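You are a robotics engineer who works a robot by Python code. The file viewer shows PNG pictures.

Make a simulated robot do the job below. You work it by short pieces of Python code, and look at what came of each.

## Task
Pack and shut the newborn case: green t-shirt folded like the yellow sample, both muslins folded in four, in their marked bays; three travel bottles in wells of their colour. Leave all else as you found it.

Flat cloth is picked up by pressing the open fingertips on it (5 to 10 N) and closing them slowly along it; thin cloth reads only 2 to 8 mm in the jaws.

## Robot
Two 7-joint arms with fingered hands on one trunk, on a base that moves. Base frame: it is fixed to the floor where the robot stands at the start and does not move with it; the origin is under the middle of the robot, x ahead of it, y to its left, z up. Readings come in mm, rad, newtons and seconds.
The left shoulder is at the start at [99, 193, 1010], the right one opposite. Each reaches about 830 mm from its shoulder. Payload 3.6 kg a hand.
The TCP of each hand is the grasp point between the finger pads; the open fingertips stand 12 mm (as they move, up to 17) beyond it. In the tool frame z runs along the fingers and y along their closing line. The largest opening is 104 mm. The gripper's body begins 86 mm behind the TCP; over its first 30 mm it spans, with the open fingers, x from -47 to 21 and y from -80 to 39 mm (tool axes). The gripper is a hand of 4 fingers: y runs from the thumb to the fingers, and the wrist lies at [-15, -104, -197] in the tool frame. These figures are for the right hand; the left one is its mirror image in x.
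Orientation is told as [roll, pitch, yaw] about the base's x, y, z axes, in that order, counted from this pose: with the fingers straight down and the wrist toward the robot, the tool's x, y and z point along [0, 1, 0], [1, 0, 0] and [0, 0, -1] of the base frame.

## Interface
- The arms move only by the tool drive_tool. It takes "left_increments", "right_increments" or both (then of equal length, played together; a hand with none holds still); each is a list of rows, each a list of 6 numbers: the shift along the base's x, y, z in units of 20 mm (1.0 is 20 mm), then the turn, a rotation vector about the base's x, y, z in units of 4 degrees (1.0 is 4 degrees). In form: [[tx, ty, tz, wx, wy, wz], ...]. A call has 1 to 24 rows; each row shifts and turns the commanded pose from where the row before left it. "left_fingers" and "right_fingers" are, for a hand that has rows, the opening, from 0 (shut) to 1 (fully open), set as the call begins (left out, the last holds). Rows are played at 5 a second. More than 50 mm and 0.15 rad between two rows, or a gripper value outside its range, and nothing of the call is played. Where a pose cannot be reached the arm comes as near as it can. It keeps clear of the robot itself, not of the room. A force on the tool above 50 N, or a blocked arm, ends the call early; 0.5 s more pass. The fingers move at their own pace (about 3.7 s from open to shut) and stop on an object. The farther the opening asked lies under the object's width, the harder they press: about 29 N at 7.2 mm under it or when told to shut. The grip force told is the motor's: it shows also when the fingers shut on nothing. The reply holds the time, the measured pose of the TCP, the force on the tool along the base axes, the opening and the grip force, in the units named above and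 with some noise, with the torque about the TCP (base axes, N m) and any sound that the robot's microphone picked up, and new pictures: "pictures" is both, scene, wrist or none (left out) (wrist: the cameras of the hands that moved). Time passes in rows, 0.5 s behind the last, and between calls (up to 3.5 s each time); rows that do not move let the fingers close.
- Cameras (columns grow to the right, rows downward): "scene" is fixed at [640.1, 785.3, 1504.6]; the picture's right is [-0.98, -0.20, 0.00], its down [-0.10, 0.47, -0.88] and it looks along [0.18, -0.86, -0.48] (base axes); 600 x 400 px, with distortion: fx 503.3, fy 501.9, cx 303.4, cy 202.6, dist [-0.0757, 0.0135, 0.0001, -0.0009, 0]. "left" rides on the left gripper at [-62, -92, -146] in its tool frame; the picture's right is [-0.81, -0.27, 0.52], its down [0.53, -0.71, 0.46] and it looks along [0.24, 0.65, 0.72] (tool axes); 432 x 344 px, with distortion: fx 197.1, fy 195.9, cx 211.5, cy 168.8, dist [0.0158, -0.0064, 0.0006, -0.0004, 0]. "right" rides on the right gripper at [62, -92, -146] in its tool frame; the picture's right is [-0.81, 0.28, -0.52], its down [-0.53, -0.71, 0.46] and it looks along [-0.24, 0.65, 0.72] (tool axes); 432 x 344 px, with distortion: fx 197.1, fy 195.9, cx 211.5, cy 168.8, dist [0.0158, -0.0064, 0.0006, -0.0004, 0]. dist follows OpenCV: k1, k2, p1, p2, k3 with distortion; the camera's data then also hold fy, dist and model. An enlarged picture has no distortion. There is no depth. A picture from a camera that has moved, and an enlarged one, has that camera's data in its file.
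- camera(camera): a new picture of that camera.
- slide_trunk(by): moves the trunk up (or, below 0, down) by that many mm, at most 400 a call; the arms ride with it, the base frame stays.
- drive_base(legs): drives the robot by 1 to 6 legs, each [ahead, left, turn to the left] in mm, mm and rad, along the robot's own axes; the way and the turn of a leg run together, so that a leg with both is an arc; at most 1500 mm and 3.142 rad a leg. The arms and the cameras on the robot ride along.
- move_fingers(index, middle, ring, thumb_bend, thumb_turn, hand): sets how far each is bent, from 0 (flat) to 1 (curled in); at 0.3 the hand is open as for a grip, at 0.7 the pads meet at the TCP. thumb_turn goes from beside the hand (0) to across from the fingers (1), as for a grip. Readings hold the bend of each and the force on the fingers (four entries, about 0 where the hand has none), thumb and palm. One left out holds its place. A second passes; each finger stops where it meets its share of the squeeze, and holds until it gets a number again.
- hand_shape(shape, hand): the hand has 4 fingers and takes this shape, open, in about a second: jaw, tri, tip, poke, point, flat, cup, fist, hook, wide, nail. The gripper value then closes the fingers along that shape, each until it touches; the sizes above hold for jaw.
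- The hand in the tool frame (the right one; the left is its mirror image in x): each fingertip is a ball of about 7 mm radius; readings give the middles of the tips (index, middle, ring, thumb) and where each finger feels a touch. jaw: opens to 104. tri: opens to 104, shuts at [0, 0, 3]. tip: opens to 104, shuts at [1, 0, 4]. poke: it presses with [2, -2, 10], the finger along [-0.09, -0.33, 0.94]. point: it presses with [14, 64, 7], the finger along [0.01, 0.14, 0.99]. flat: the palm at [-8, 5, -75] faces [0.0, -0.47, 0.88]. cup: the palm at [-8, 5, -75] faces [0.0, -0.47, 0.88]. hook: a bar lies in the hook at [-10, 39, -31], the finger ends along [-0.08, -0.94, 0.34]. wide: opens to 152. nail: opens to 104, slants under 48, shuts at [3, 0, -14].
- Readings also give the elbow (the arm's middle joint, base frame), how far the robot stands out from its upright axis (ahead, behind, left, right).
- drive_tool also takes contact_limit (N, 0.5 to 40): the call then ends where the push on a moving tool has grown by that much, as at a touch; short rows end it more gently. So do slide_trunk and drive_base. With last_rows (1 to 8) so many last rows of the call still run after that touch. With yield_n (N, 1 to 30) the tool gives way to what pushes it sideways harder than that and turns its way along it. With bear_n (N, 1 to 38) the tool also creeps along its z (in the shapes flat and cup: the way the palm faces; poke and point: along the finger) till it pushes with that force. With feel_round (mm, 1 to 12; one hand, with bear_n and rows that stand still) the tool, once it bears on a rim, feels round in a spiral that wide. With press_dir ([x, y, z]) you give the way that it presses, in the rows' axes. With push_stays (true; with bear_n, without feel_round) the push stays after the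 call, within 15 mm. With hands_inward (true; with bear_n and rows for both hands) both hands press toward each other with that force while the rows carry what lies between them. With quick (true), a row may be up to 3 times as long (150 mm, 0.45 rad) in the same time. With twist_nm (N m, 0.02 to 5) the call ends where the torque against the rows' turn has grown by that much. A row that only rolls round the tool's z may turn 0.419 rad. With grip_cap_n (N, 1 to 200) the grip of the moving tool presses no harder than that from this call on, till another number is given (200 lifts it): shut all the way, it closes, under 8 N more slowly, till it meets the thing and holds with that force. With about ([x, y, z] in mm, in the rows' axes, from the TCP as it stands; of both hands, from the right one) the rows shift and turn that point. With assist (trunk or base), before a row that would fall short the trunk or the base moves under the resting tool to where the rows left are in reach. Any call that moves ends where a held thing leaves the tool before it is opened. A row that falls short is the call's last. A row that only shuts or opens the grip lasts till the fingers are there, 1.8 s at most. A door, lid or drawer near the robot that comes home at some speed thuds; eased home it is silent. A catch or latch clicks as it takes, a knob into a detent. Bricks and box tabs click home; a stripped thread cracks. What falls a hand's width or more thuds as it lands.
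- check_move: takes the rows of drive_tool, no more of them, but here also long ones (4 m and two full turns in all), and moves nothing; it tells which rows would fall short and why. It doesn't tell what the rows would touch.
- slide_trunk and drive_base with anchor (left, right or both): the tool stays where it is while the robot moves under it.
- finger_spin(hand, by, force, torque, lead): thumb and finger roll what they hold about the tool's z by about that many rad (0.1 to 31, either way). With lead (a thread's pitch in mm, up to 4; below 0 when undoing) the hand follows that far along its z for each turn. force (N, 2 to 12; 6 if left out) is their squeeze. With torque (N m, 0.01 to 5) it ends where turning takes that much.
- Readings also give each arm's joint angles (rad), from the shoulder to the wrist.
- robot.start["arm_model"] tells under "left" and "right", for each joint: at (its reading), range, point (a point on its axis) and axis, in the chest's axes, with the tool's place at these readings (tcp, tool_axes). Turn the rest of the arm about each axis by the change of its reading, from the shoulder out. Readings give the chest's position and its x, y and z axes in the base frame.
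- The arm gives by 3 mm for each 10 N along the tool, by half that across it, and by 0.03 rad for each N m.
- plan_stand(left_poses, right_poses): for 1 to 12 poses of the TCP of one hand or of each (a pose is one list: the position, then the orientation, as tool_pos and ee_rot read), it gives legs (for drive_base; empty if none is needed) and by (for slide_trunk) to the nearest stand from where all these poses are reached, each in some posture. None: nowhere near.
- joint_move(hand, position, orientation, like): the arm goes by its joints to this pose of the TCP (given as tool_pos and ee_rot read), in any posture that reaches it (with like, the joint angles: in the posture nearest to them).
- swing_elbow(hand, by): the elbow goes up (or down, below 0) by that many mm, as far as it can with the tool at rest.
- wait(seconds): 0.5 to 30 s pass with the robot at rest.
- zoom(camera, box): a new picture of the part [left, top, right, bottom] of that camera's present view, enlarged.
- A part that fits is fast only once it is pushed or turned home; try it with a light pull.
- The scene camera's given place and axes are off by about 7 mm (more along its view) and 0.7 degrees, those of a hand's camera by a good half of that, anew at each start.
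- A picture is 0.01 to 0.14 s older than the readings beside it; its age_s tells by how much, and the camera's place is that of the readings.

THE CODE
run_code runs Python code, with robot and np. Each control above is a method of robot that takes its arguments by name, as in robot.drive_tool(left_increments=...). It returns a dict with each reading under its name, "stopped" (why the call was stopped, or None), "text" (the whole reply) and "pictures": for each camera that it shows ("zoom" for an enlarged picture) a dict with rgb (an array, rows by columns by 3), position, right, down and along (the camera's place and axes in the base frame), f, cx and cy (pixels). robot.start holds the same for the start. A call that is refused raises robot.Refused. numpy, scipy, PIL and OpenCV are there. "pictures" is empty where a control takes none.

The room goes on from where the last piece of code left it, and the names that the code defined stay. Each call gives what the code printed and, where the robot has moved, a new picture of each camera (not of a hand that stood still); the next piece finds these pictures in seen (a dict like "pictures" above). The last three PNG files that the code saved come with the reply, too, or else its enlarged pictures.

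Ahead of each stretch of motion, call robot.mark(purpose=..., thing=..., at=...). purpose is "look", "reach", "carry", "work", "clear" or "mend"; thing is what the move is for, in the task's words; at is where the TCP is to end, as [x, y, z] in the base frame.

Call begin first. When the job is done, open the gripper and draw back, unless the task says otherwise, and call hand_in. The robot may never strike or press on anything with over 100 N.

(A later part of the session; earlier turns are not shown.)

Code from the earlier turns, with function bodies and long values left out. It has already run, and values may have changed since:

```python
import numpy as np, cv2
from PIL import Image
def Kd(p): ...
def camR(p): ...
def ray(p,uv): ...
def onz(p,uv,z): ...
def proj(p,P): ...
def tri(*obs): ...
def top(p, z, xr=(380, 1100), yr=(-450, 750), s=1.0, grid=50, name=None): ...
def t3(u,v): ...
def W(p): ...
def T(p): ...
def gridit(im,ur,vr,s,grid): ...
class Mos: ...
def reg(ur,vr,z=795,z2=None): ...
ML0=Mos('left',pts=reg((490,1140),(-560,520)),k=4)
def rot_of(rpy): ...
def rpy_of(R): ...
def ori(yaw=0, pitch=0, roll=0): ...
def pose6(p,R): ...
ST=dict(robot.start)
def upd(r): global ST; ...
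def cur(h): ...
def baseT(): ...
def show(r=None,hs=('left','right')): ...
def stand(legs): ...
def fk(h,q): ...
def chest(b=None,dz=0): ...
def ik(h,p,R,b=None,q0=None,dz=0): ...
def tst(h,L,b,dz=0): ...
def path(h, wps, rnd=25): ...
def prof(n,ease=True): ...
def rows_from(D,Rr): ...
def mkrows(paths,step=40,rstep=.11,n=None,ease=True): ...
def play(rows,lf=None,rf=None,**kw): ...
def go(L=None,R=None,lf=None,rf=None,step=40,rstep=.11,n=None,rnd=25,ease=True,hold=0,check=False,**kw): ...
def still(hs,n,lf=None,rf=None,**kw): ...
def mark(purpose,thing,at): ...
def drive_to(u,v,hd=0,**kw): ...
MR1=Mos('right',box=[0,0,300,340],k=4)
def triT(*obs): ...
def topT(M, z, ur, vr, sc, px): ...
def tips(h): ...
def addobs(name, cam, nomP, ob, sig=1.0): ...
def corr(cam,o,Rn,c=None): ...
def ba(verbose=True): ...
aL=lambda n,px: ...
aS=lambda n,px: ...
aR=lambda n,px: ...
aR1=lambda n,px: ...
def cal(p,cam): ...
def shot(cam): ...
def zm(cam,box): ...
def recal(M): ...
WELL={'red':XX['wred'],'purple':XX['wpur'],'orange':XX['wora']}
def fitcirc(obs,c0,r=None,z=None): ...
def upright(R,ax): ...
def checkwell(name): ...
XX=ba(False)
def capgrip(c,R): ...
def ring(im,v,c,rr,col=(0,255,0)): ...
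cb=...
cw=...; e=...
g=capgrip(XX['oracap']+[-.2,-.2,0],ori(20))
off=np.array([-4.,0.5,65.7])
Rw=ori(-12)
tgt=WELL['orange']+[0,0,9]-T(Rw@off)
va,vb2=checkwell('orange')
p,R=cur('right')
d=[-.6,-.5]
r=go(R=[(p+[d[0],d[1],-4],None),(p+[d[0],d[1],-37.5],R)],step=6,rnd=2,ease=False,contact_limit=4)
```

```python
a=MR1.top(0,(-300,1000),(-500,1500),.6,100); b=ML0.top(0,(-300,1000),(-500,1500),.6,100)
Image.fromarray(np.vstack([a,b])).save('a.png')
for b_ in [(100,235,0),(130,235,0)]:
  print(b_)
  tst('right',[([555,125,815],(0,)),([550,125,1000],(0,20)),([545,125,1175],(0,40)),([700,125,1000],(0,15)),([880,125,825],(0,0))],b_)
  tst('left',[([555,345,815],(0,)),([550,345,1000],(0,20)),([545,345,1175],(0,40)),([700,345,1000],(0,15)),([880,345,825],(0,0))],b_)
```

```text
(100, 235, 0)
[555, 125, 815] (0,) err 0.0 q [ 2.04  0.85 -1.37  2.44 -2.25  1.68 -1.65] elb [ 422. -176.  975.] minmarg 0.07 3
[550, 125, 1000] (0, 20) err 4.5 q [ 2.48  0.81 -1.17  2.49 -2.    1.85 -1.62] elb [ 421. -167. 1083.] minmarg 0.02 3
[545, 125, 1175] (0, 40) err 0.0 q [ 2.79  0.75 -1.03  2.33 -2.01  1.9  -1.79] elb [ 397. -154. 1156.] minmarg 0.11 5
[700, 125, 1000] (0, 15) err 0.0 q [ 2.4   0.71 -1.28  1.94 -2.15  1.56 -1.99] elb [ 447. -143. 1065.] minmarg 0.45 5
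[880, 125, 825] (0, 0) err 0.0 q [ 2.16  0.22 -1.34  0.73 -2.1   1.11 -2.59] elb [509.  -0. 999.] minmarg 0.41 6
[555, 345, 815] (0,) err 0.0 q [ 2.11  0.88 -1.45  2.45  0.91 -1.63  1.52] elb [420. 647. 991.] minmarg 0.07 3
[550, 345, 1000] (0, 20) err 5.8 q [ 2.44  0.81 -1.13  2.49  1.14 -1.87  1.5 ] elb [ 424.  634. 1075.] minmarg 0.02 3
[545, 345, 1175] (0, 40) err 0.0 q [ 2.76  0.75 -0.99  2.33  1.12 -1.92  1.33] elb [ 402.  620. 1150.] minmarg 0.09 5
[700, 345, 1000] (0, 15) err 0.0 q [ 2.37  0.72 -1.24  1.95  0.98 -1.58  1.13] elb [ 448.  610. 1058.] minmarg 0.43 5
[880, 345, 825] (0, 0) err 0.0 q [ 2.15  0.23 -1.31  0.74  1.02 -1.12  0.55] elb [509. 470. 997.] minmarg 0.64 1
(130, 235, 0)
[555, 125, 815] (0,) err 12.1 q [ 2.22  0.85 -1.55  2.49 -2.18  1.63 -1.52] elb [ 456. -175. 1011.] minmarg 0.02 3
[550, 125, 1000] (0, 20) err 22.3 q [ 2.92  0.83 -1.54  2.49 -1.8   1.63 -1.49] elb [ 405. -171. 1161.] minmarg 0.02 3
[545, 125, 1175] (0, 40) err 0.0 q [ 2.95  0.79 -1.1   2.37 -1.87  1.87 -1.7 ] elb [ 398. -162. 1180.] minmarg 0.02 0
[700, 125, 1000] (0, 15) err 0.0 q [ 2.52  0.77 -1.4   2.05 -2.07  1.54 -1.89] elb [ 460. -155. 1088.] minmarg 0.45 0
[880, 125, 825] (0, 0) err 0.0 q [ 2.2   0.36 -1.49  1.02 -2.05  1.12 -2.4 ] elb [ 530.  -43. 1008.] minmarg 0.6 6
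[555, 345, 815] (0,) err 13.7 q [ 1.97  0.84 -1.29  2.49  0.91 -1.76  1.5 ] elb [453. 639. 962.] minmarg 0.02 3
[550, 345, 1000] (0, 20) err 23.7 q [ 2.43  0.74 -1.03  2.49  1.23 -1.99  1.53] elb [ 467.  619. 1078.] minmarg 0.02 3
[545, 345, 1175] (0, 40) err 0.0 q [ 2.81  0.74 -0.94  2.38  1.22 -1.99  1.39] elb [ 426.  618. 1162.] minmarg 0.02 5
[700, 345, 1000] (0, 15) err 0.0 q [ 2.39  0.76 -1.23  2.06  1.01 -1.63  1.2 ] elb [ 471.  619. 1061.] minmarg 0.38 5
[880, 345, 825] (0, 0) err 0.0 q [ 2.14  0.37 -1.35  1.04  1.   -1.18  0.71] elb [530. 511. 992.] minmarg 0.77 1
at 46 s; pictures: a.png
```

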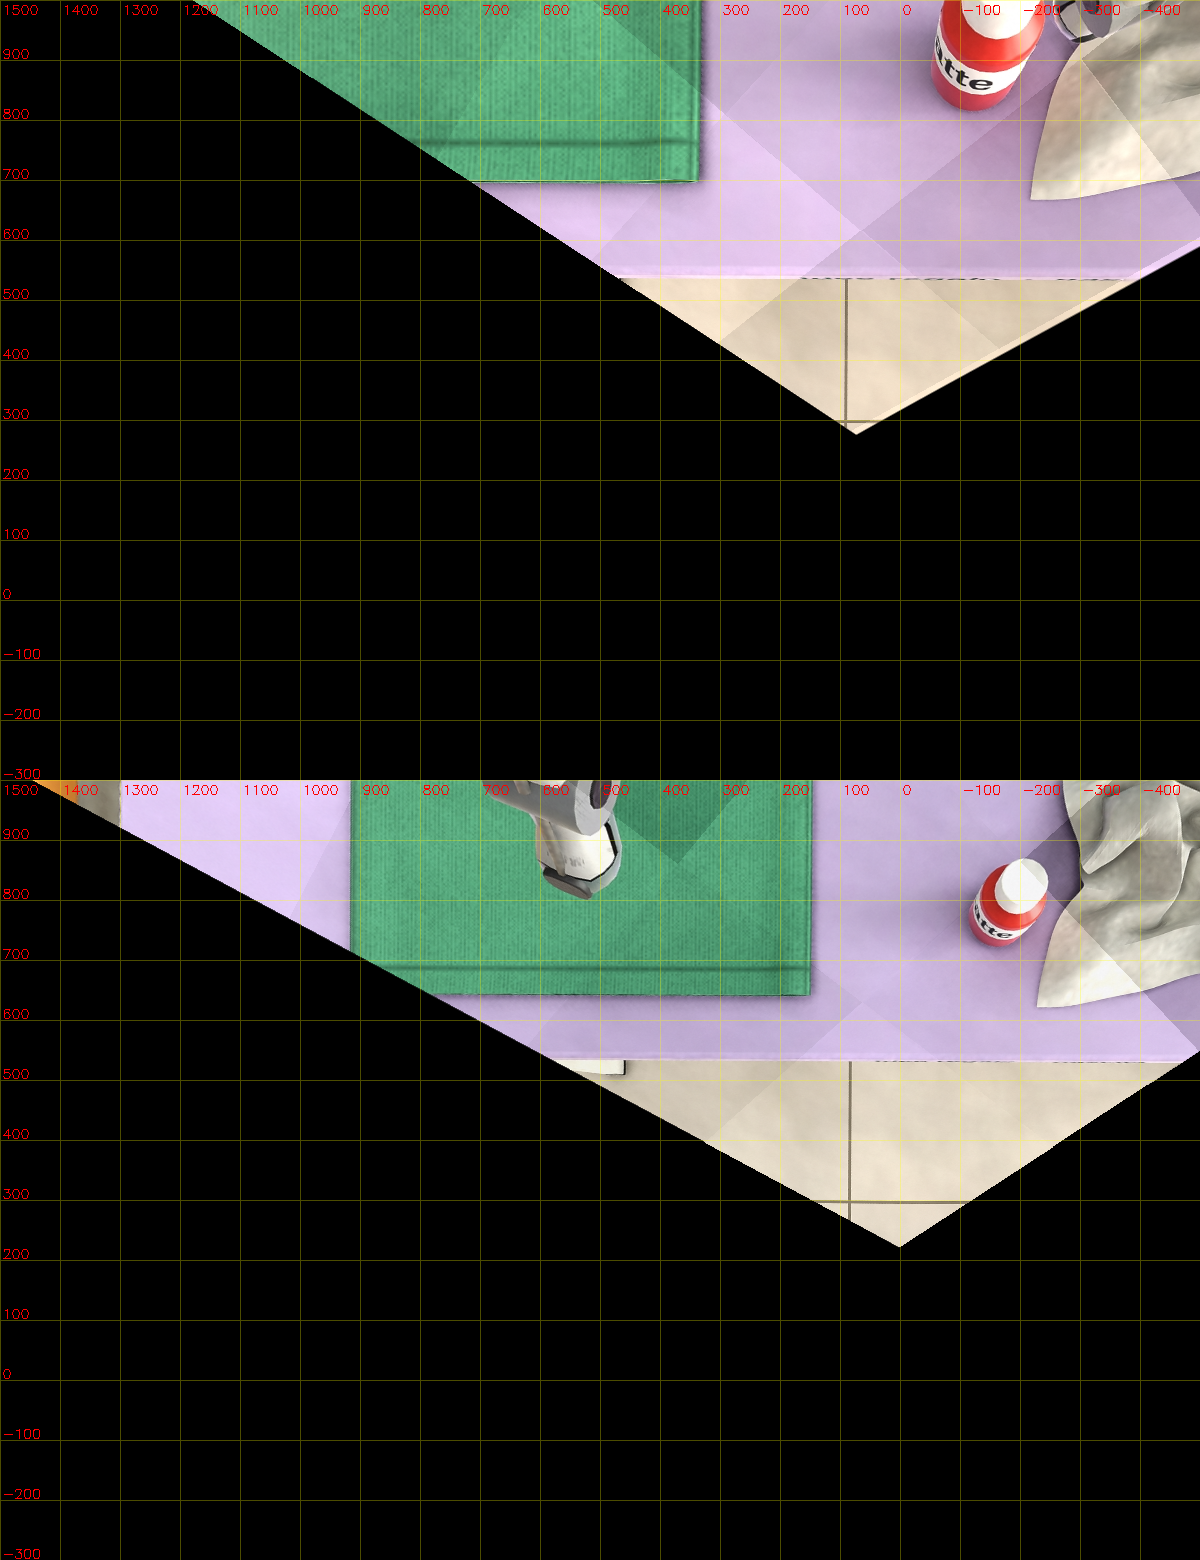

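```python
p,R=cur('right')
mark('clear','orange travel bottle',p+[0,0,45])
r=still(['right'],2,rf=38)
b=baseT(); B1=np.array([85,235.5])
gR=np.array([561,120,815.]); gL=np.array([561,351,815.])
sh=np.array([b[0]-B1[0],b[1]-B1[1],0])
mark('reach','hem of the green t-shirt',gR)
Lw=[(gL+sh+[5,0,75],ori(0,1.3))]; Rw_=[(p+[-3,0,50],R),(gR+sh+[5,0,75],ori(0,1.3))]
go(L=Lw,R=Rw_,check=True)
r=go(L=Lw,R=Rw_,lf=38,rf=38)
r=drive_to(*B1,0)
```

```text
right p [ 844.3 -483.7  869.3] yaw/pitch/roll [-11.7  -0.   -0.2] F [-0.2  0.3  0.1] open 38.0 grip 0.2 ff [0.0, 0.0, 0.0, 0.0, 0.1, 0.0] elb [ 460. -534. 1013.]
t 47.9 base [287.7 -36.5   0.4]
  > right joints allow a turn about the tool's z of: [2.618, -0.175]
12 rows: every row is in reach
left fingertips at the last pose, as now bent (base frame): [[783.0, 275.0, 888.0], [779.0, 292.0, 887.0], [776.0, 309.0, 891.0], [668.0, 252.0, 887.0]]
right fingertips at the last pose, as now bent (base frame): [[806.0, 54.0, 887.0], [811.0, 38.0, 886.0], [815.0, 21.0, 890.0], [757.0, 36.0, 886.0]]
left p [768.1  79.4 889.9] yaw/pitch/roll [0.4 1.1 0.1] F [-0.1 -0.2  0.6] open 37.6 grip 0.0 ff [0.0, 0.0, 0.0, 0.0, 0.0, 0.0] elb [ 607.  375. 1040.]
right p [ 768.5 -152.2  889.9] yaw/pitch/roll [-0.4  1.2 -0. ] F [-0.   0.2  0.3] open 38.4 grip 0.1 ff [0.0, 0.0, 0.0, 0.0, 0.0, 0.1] elb [ 615. -446. 1022.]
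t 50.7 base [287.7 -36.6   0.4]
  > left joints allow a turn about the tool's z of: [4.189, -1.92]
  > right joints allow a turn about the tool's z of: [5.061, -0.873]
left p [566.1 345.5 890.1] yaw/pitch/roll [-0.6  1.1  0. ] F [-0.3 -0.2  0.5] open 37.6 grip 0.0 ff [0.0, 0.1, 0.0, 0.0, 0.0, 0.0] elb [ 406.  643. 1040.]
right p [565.4 113.6 889.8] yaw/pitch/roll [-0.7  1.1 -0. ] F [-0.6  0.1  0. ] open 38.4 grip 0.1 ff [0.1, 0.0, 0.1, 0.0, 0.1, 0.0] elb [ 410. -179. 1022.]
t 53.7 base [ 85.2 234.9  -0.5]
at 54 s; pictures: scene, right, left
```

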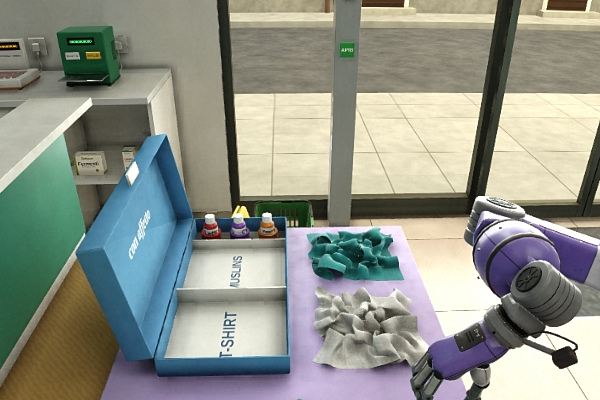

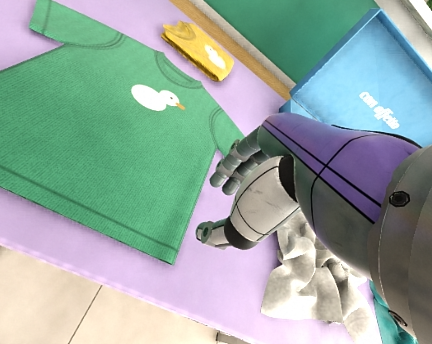

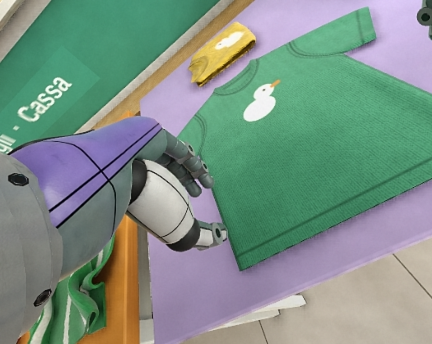

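```python
def both(ur,vr,z=803,sc=1.6,k=3,name='a.png',cams=('left','right'),grid=50):
    Ms=[Mos(c,pts=reg(ur,vr,z),k=(k if c!='scene' else 4)) for c in cams]
    Image.fromarray(np.hstack([M.top(z,ur,vr,sc,grid) for M in Ms])).save(name); return Ms
ML4,MR4=both((480,920),(0,480),sc=1.9)
print(ST['left_fingertips'],ST['right_fingertips'])
```

```text
[[-6.2, 25.7, 3.9], [10.7, 25.8, 4.0], [27.5, 27.2, 0.2], [-0.4, -26.7, 2.7]] [[6.2, 25.7, 3.9], [-11.1, 26.2, 3.9], [-28.1, 28.0, 0.4], [1.5, -27.1, 3.1]]
at 54 s; pictures: a.png
```

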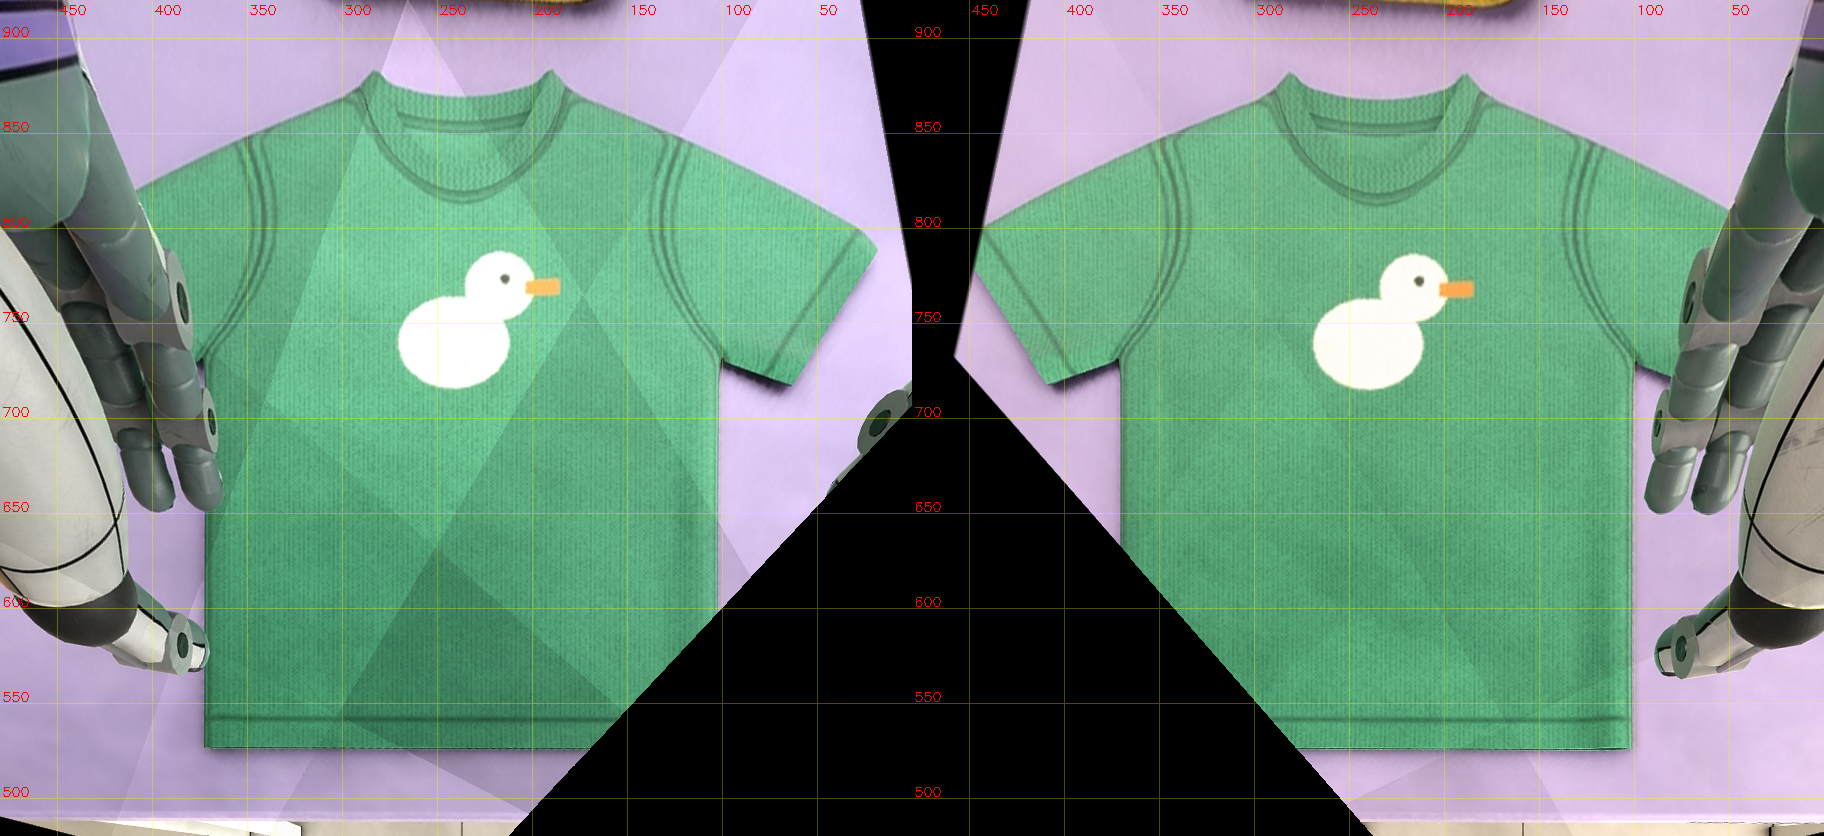

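```python
gR=np.array([561.5,120,817.]); gL=np.array([562,353.5,817.])
mark('reach','hem of the green t-shirt',gR)
r=go(L=[(gL,ori(0,1.3))],R=[(gR,ori(0,1.3))],step=22,grip_cap_n=200)
r=still(['left','right'],5,bear_n=7)
print(r['text'])
```

```text
left p [561.1 353.8 816.6] yaw/pitch/roll [0.  1.1 0.1] F [-0.1 -0.1  0.4] open 37.6 grip 0.1 ff [0.1, 0.0, 0.0, 0.0, 0.0, 0.1] elb [397. 652. 999.]
right p [560.9 119.9 816.9] yaw/pitch/roll [-0.2  1.1 -0. ] F [0.1 0.4 0.1] open 38.4 grip 0.1 ff [0.0, 0.0, 0.0, 0.0, 0.0, 0.1] elb [ 407. -179.  983.]
t 55.0 base [ 85.  235.2  -0.5]
  > left joints allow a turn about the tool's z of: [4.189, -1.571]
  > right joints allow a turn about the tool's z of: [5.061, -0.873]
left p [561.  353.5 813.6] yaw/pitch/roll [ 0.  1. -0.] F [-0.4 -0.1  9.1] open 37.2 grip 0.1 ff [0.0, 0.0, 0.1, 0.0, 0.0, 0.1] elb [397. 652. 996.]
right p [560.2 120.5 813.7] yaw/pitch/roll [-0.3  1.   0.1] F [-0.8  0.4  7.6] open 38.4 grip 0.2 ff [0.0, 0.1, 0.0, 0.0, 0.1, 0.1] elb [ 406. -179.  981.]
t 56.2 base [ 85.  235.2  -0.5]
  > left joints allow a turn about the tool's z of: [4.189, -1.571]
  > right joints allow a turn about the tool's z of: [5.061, -0.873]
t: 56.2
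left_tool_pos: [456.3, 481.1, 813.6]
left_ee_rot: [0.0, -0.017, 0.25]
left_ft_force: [-0.4, -0.2, 9.1]
left_mean force: [-0.29, -0.26, 4.91]
left_moment: [-0.05, 0.28, 0.01]
left_opening: 37.2
left_grasp_force: 0.1
left_shape: jaw
left_bend: [0.55, 0.56, 0.55, 0.56, 1.0]
left_finger forces: [0.0, 0.0, 0.1, 0.0, 0.0, 0.1]
left_fingertips: [[-6.2, 25.7, 3.9], [10.7, 25.8, 4.0], [27.5, 27.2, 0.2], [-0.4, -26.7, 2.7]]
left_joint angles: [2.136, 0.911, -1.492, 2.388, 0.885, -1.548, 1.468]
left_elbow: [224.0, 730.0, 996.0]
right_tool_pos: [513.1, 255.1, 813.7]
right_ee_rot: [0.002, -0.017, 0.244]
right_ft_force: [-0.9, 0.2, 7.6]
right_mean force: [-0.36, 0.15, 4.98]
right_moment: [-0.04, 0.18, -0.03]
right_opening: 38.4
right_grasp_force: 0.2
right_shape: jaw
right_bend: [0.55, 0.55, 0.55, 0.55, 1.0]
right_finger forces: [0.0, 0.1, 0.0, 0.0, 0.1, 0.1]
right_fingertips: [[6.2, 25.7, 3.9], [-11.1, 26.2, 3.9], [-28.1, 28.0, 0.4], [-0.3, -26.6, 2.8]]
right_joint angles: [2.063, 0.857, -1.414, 2.381, -2.278, 1.614, -1.676]
right_elbow: [438.1, -73.0, 981.0]
left joints allow a turn about the tool's z of: [4.189, -1.571]
right joints allow a turn about the tool's z of: [5.061, -0.873]
trunk travel left (down, up): [-240.0, 296.0]
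robot x, y, heading: [24.3, 248.9, 0.241]
stands out: [540.0, 290.0, 480.0, 480.0]
chest position: [104.5, 265.3, 1024.5]
chest axes: [[0.7717, 0.1956, -0.6051], [-0.2458, 0.9693, 0.0], [0.5866, 0.1487, 0.7961]]
at 56 s; pictures: scene, right, left
```

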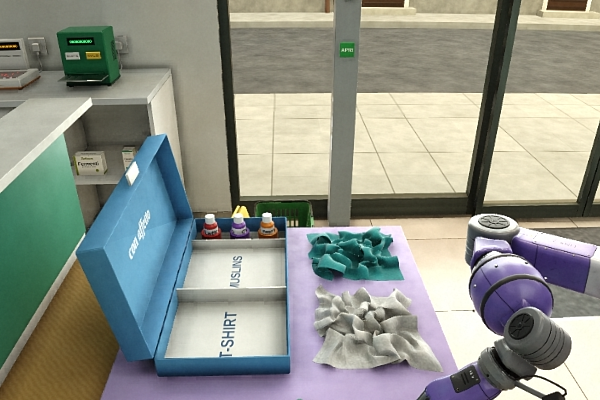

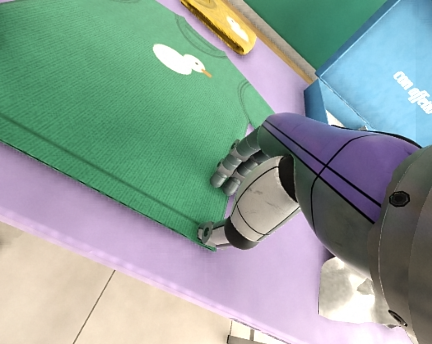

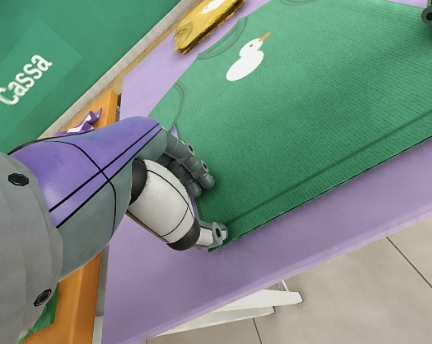

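```python
def cop(h):
    p,R=cur(h); F=R.T@np.array(ST[h+'_ft_force']); M=R.T@np.array(ST[h+'_moment'])*1000
    z=11.; fz=F[2] if abs(F[2])>.5 else np.nan
    return np.round([(z*F[0]-M[1])/fz,(M[0]+z*F[1])/fz],1)
print(cop('left'),cop('right'))
r=go(L=[(None,ori(0,-1))],R=[(None,ori(0,-1))],n=2,hold=2,bear_n=8)
print(cop('left'),cop('right'))
```

```text
[  2.4 -30.8] [ -0.1 -23.2]
left p [561.7 353.3 812.7] yaw/pitch/roll [ 0.2 -0.3 -0.2] F [-0.6  0.7  7.9] open 39.5 grip 0.0 ff [0.1, 0.0, 0.1, 0.1, 0.1, 0.0] elb [398. 652. 996.]
right p [561.2 121.  813.8] yaw/pitch/roll [ 0.3 -0.2  0.3] F [-0.4  1.   8.2] open 37.2 grip 0.1 ff [0.0, 0.0, 0.0, 0.0, 0.0, 0.1] elb [ 406. -179.  982.]
t 57.5 base [ 85.  235.2  -0.5]
  > left joints allow a turn about the tool's z of: [4.189, -1.571]
  > right joints allow a turn about the tool's z of: [5.061, -0.873]
[-4.   7.9] [ 2.5 19.2]
at 58 s; pictures: scene
```

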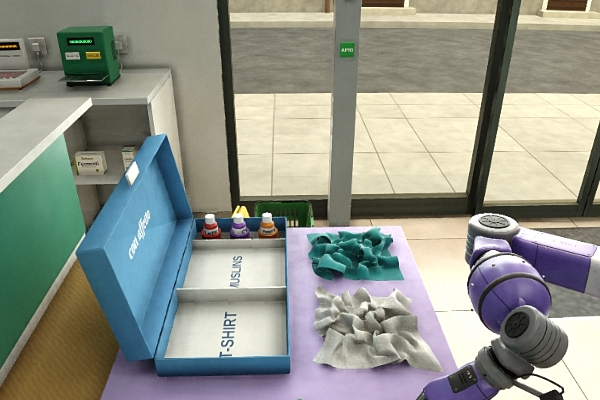

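```python
r=go(L=[(None,ori(0,-.1))],R=[(None,ori(0,.3))],n=1,hold=7,bear_n=8,lf=0,rf=0)
print(cop('left'),cop('right'),ST['left_fingertips'],ST['right_fingertips'])
def handview(name='a.png',half=70,hs=('left','right'),dz=0):
    ims=[]
    for h in hs:
        p,R=cur(h); c=p+[0,0,dz]; M=Mos(h,pts=W(c+half*np.array([[a,b,d] for a in(-1,1) for b in (-1,1) for d in (-.3,.3)])),k=3)
        ims.append(M.view(c,half,800)['rgb'])
    Image.fromarray(np.hstack(ims)).save(name)
handview()
```

```text
left p [561.3 352.6 814. ] yaw/pitch/roll [-0.3 -0.1  0.2] F [-0.8 -0.8  7.6] open 0.0 grip 28.9 ff [0.0, 0.0, 0.0, 0.0, 0.1, 0.0] elb [399. 651. 997.]
right p [560.5 120.2 813.7] yaw/pitch/roll [ 0.2 -0.2 -0.2] F [-0.9 -1.   8. ] open 0.0 grip 29.1 ff [0.0, 0.1, 0.0, 0.1, 0.1, 0.0] elb [ 408. -178.  982.]
t 59.6 base [ 85.  235.2  -0.5]
  > left joints allow a turn about the tool's z of: [4.189, -1.571]
  > right joints allow a turn about the tool's z of: [5.061, -0.873]
[  7.2 -17.6] [  0.  -13.3] [[-5.4, 4.0, 4.7], [12.0, 4.0, 3.8], [26.6, 0.9, 0.8], [0.1, -10.1, 4.4]] [[5.1, 3.9, 4.2], [-13.0, 0.5, 2.2], [-27.7, 0.2, -0.1], [0.2, -11.4, 3.7]]
at 60 s; pictures: scene, right, left, a.png
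```

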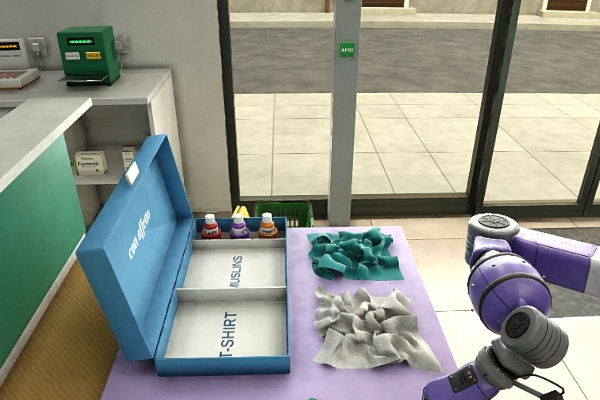

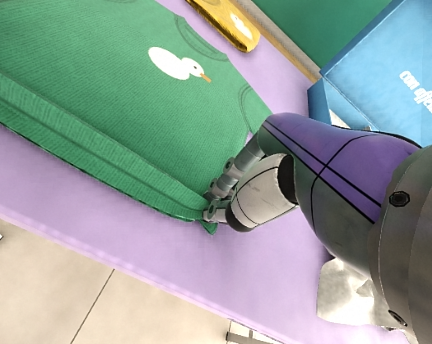

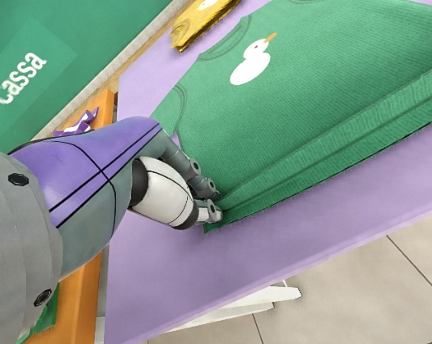

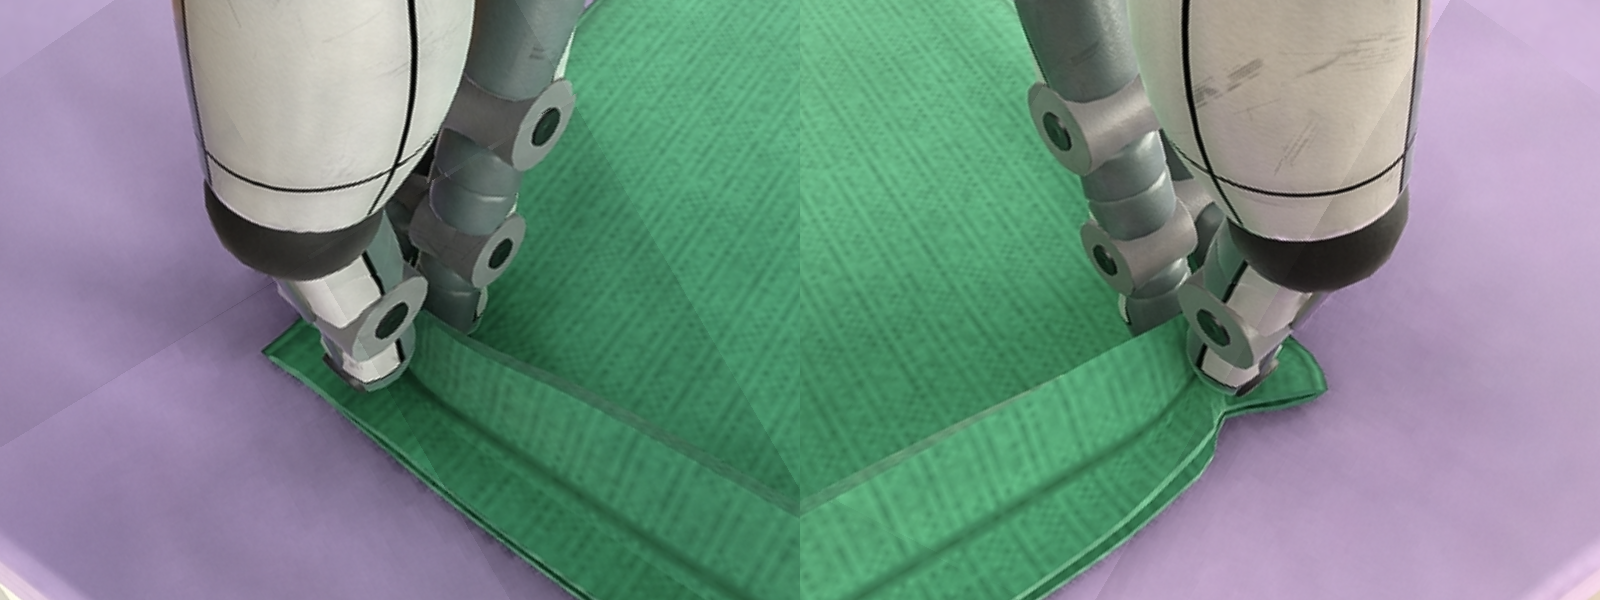

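```python
mark('work','green t-shirt',[860,120,825])
pL,_=cur('left'); pR,_=cur('right')
r=go(L=[([565,353,950],ori(0,5))],R=[([565,120,950],ori(0,5))],step=22)
handview(half=110,dz=-30)
```

```text
left p [565.  354.4 946.6] yaw/pitch/roll [ 0.1  4.7 -0.1] F [-0.1 -0.4  0.1] open 0.0 grip 28.2 ff [0.0, 0.1, 0.0, 0.1, 0.1, 0.0] elb [ 401.  645. 1058.]
right p [565.  120.  947.2] yaw/pitch/roll [-0.1  4.9 -0.3] F [0.1 0.2 0.2] open 0.0 grip 29.3 ff [0.0, 0.1, 0.0, 0.0, 0.0, 0.0] elb [ 416. -168. 1046.]
t 62.6 base [ 85.  235.2  -0.5]
  > left joints allow a turn about the tool's z of: [4.014, -1.745]
  > right joints allow a turn about the tool's z of: [5.061, -0.873]
at 63 s; pictures: scene, right, left, a.png
```

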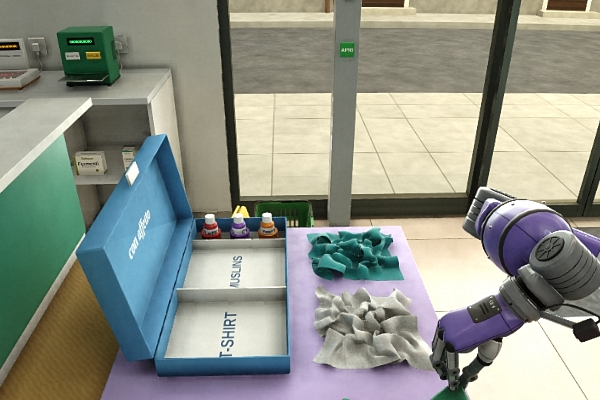

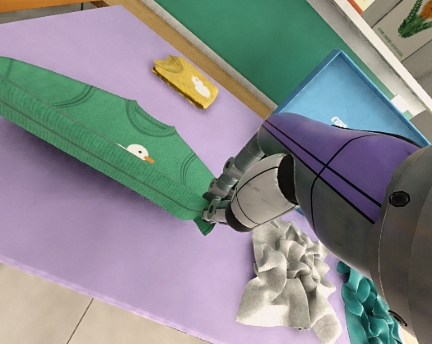

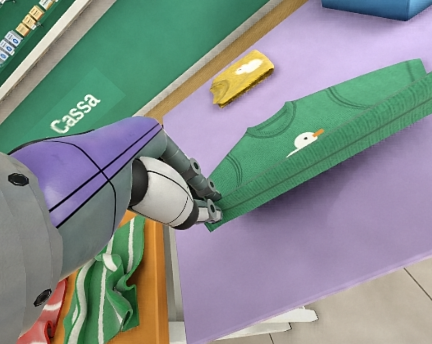

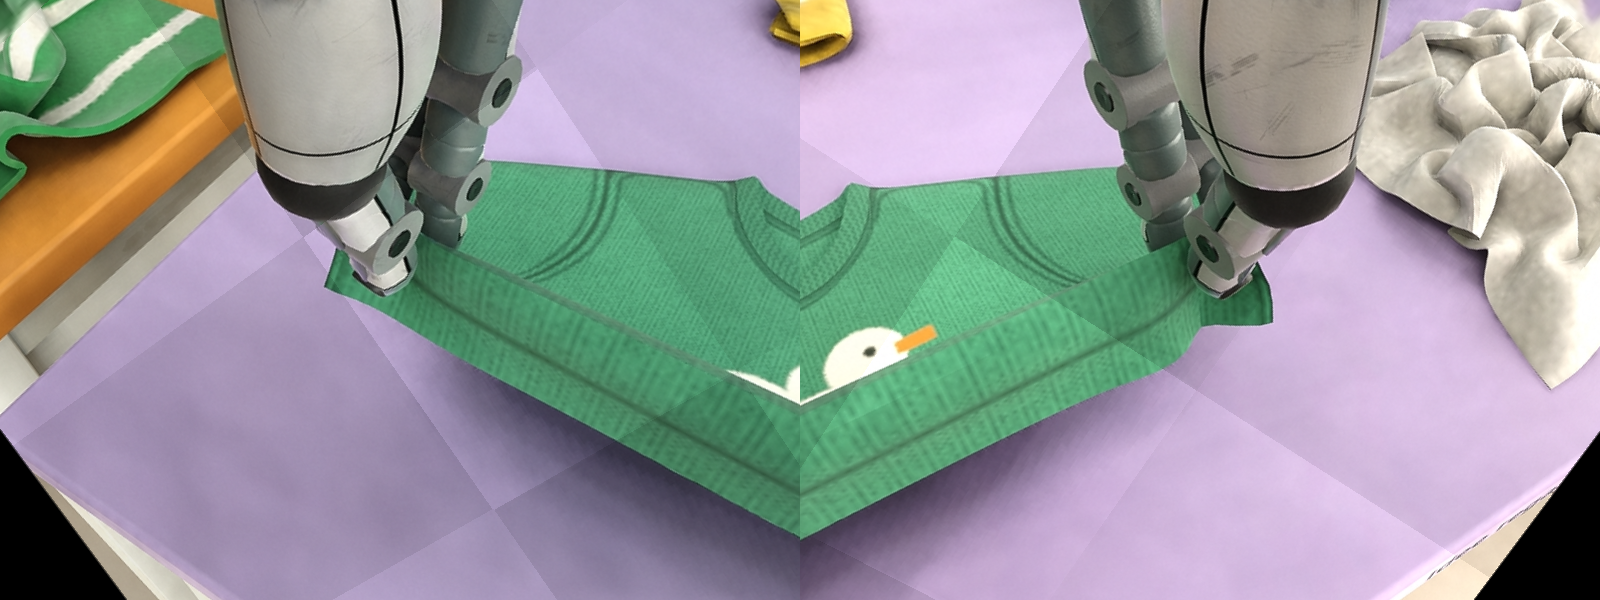

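```python
r=upd(robot.camera(camera='scene')); show(None)
Lw=[([562,353.5,1040],None),([528,353.5,1135],ori(0,14))]; Rw_=[([562,120,1040],None),([528,120,1135],ori(0,14))]
tst('left',[([562,353.5,1040],(0,9)),([528,353.5,1135],(0,14))],baseT())
tst('right',[([562,120,1040],(0,9)),([528,120,1135],(0,14))],baseT())
go(L=Lw,R=Rw_,step=22,check=True)
```

```text
left p [565.  354.4 946.6] yaw/pitch/roll [ 0.1  4.7 -0.1] F [-0.1 -0.4  0.1] open 0.0 grip 28.2 ff [0.0, 0.1, 0.0, 0.1, 0.1, 0.0] elb [ 401.  645. 1058.]
right p [565.  120.  947.2] yaw/pitch/roll [-0.1  4.9 -0.3] F [0.1 0.2 0.2] open 0.0 grip 29.3 ff [0.0, 0.1, 0.0, 0.0, 0.0, 0.0] elb [ 416. -168. 1046.]
t 62.6 base [ 85.  235.2  -0.5]
[562, 353.5, 1040] (0, 9) err 0.0 q [ 2.57  0.82 -1.17  2.2   1.36 -1.8   1.3 ] elb [ 399.  633. 1103.] minmarg 0.21 5
[528, 353.5, 1135] (0, 14) err 0.0 q [ 2.78  0.75 -1.07  2.09  1.49 -1.92  1.26] elb [ 385.  618. 1154.] minmarg 0.08 5
[562, 120, 1040] (0, 9) err 0.0 q [ 2.5   0.75 -1.09  2.19 -1.82  1.87 -1.83] elb [ 415. -156. 1093.] minmarg 0.14 5
[528, 120, 1135] (0, 14) err 0.0 q [ 2.72  0.69 -1.    2.08 -1.69  1.99 -1.86] elb [ 401. -140. 1149.] minmarg 0.02 5
11 rows: every row is in reach
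left fingertips at the last pose, as now bent (base frame): [[434.0, 468.0, 1131.0], [428.0, 483.0, 1131.0], [419.0, 499.0, 1134.0], [418.0, 470.0, 1129.0]]
right fingertips at the last pose, as now bent (base frame): [[486.0, 253.0, 1132.0], [487.0, 237.0, 1132.0], [490.0, 219.0, 1135.0], [474.0, 245.0, 1130.0]]
at 63 s; pictures: scene
```

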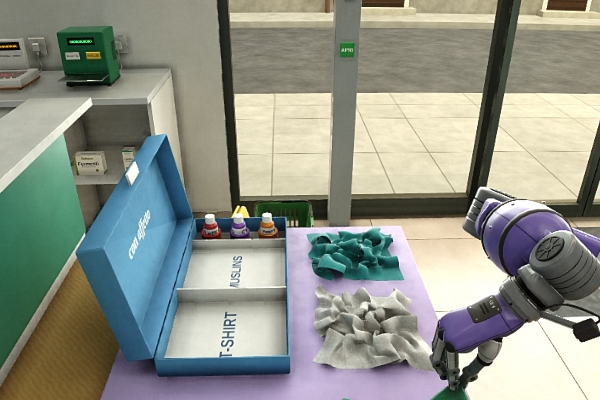

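```python
mark('work','green t-shirt',[830,120,835])
Lw=[([562,353.5,1040],None),([522,353.5,1138],ori(0,17))]; Rw_=[([562,120,1040],None),([522,120,1138],ori(0,17))]
r=go(L=Lw,R=Rw_,step=22,rnd=50)
ML5=Mos('left',k=2); MR5=Mos('right',k=2)
a=ML5.view([530,235,930],260,900); b=MR5.view([530,235,930],260,900)
Image.fromarray(np.hstack([a['rgb'],b['rgb']])).save('a.png')
```

```text
left p [ 522.3  352.9 1137.7] yaw/pitch/roll [ 0.1 17.  -0.1] F [ 0.1 -0.5  0. ] open 0.0 grip 29.3 ff [0.0, 0.1, 0.0, 0.0, 0.0, 0.0] elb [ 383.  620. 1154.]
right p [ 522.5  119.8 1138.3] yaw/pitch/roll [ 0.2 17.1  0.2] F [ 0.9 -0.   1.5] open 0.0 grip 29.5 ff [0.0, 0.0, 0.1, 0.1, 0.1, 0.1] elb [ 389. -149. 1156.]
t 65.4 base [ 85.  235.2  -0.5]
  > left joints allow a turn about the tool's z of: [2.618, -0.349]
  > right joints allow a turn about the tool's z of: [0.349, -1.047]
at 68 s; pictures: scene, right, left, a.png
```

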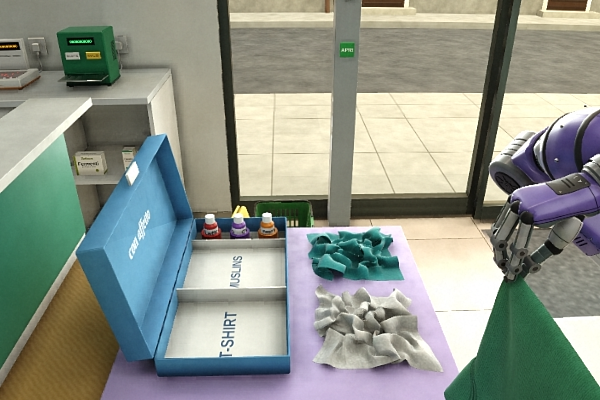

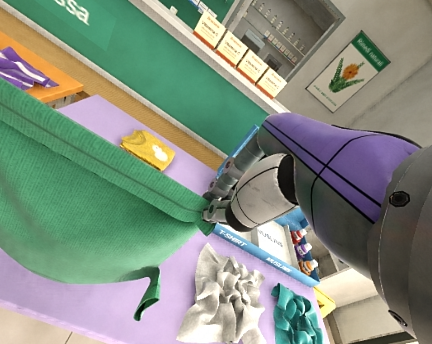

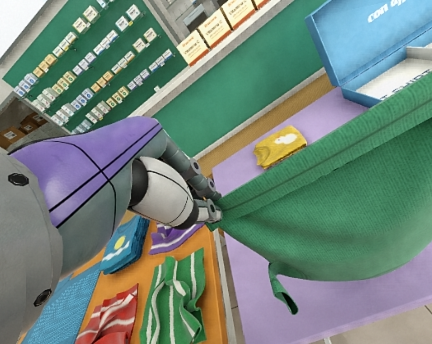

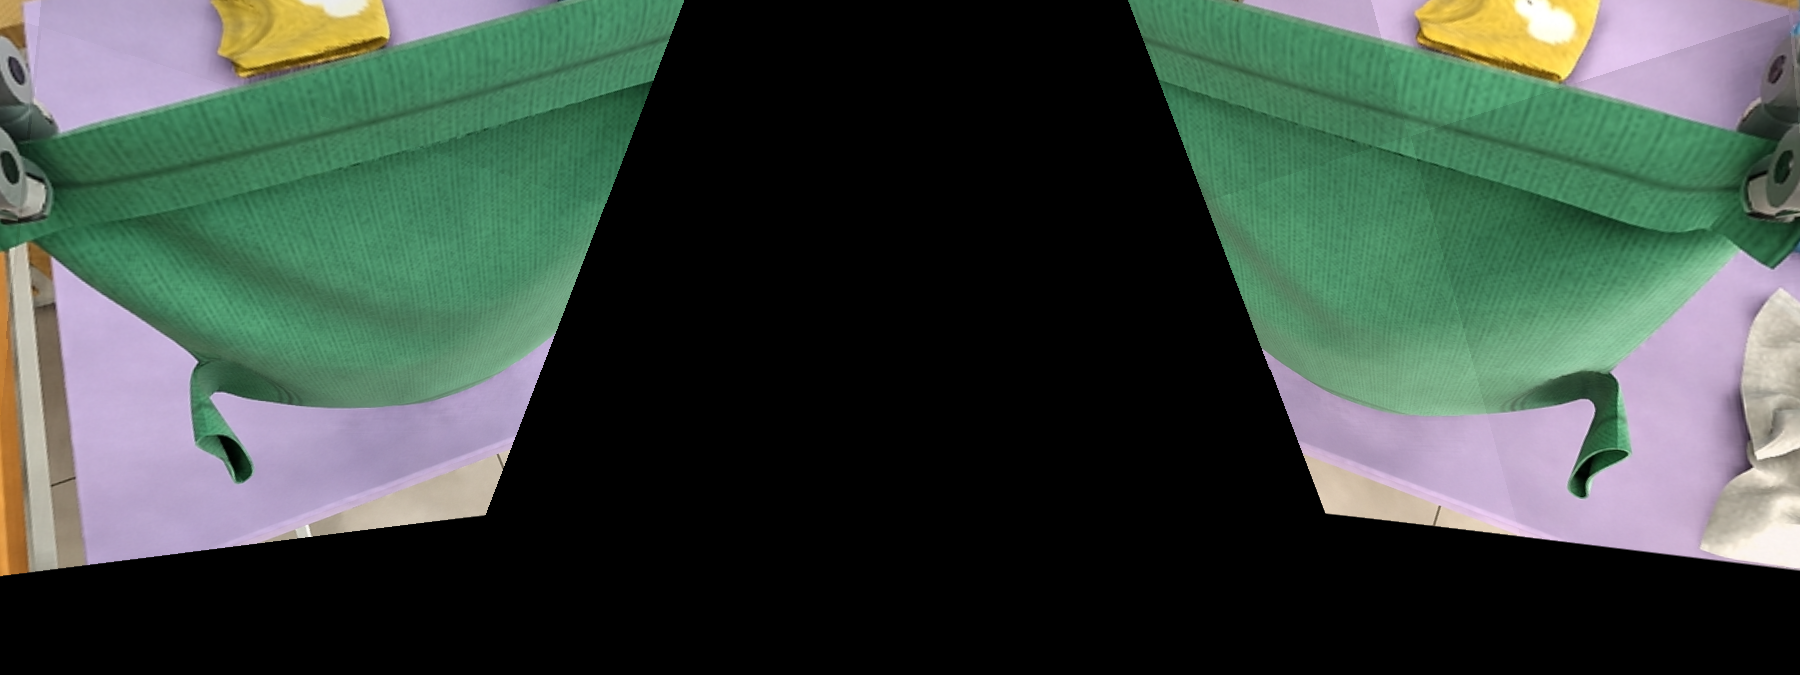

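```python
ML5,MR5=both((440,760),(20,450),z=800,sc=2.0,k=3)
print(T(ML5.base['position']),T(MR5.base['position']))
z=zm('scene',[420,230,600,400]); Image.fromarray(z['rgb']).resize((900,850)).save('b.png')
```

```text
[ 390.15885545  287.79058778 1250.26461729] [ 390.97989843  183.02913549 1248.35873177]
at 68 s; pictures: a.png, b.png
```

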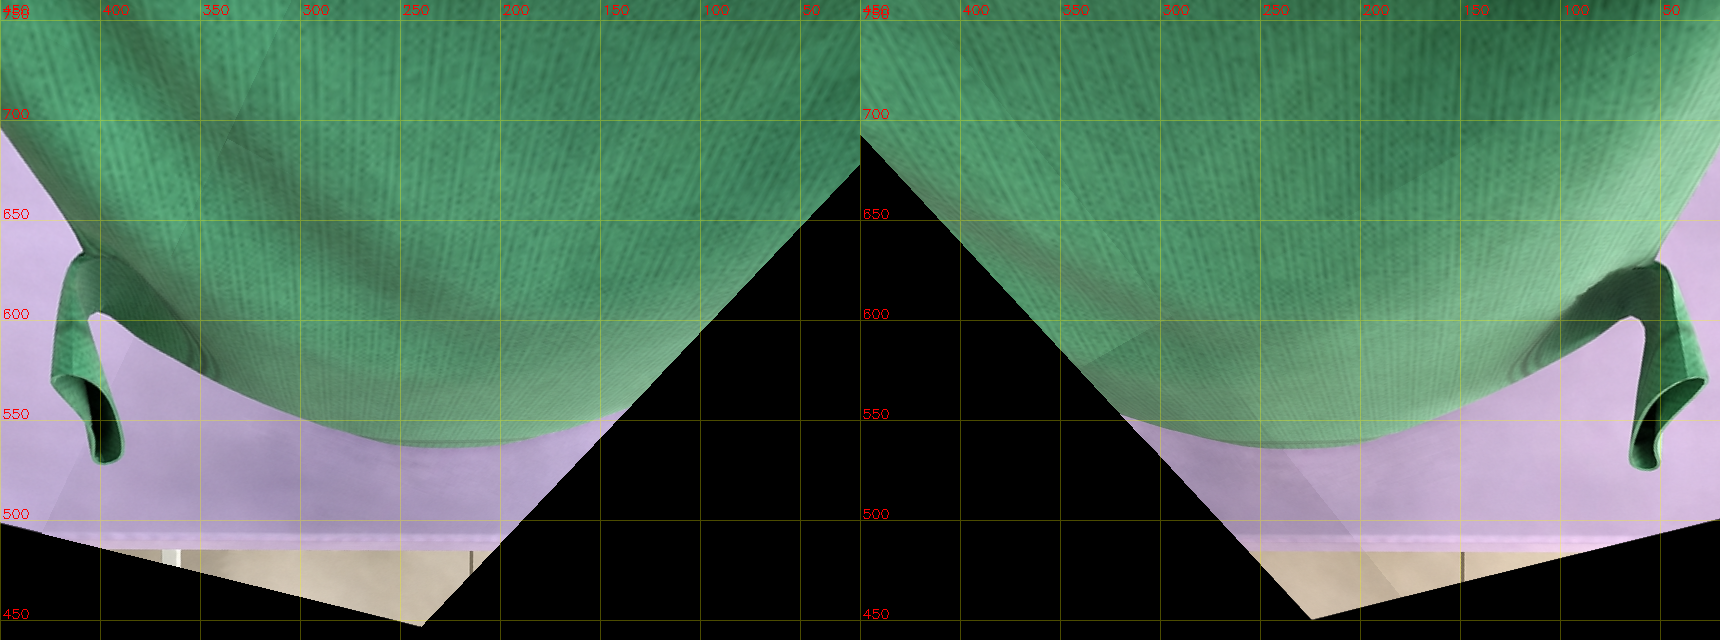

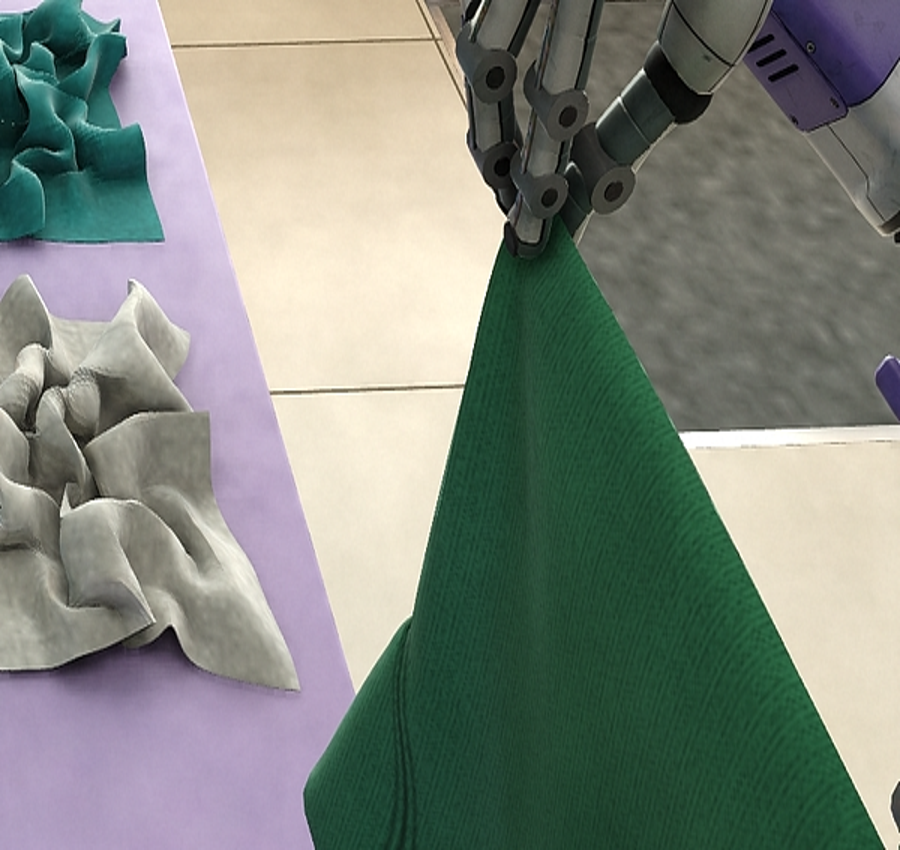

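```python
def pair(pts,vl,vr): 
    return [([u,vl,z],None if o is None else ori(-o[0],o[1])) for u,z,o in pts],[([u,vr,z],None if o is None else ori(o[0],o[1])) for u,z,o in pts]
Lw,Rw_=pair([(524,1110,None),(568,1083,None),(690,962,(0,5))],353.5,120)
r=go(L=Lw,R=Rw_,step=18,rnd=15)
ML5,MR5=both((470,900),(0,470),z=802,sc=1.9,k=2)
```

```text
left p [690.4 354.2 961.9] yaw/pitch/roll [0.1 5.2 0.3] F [ 0.1 -0.5  0.6] open 0.0 grip 29.0 ff [0.0, 0.1, 0.0, 0.1, 0.0, 0.0] elb [ 434.  608. 1058.]
right p [690.4 120.6 961.6] yaw/pitch/roll [-0.1  4.8 -0.3] F [-0.1  0.4  0.6] open 0.0 grip 29.0 ff [0.0, 0.0, 0.1, 0.0, 0.1, 0.1] elb [ 440. -136. 1058.]
t 71.2 base [ 85.  235.2  -0.5]
  > left joints allow a turn about the tool's z of: [2.269, -2.094]
  > right joints allow a turn about the tool's z of: [2.094, -0.698]
at 72 s; pictures: scene, right, left, a.png
```

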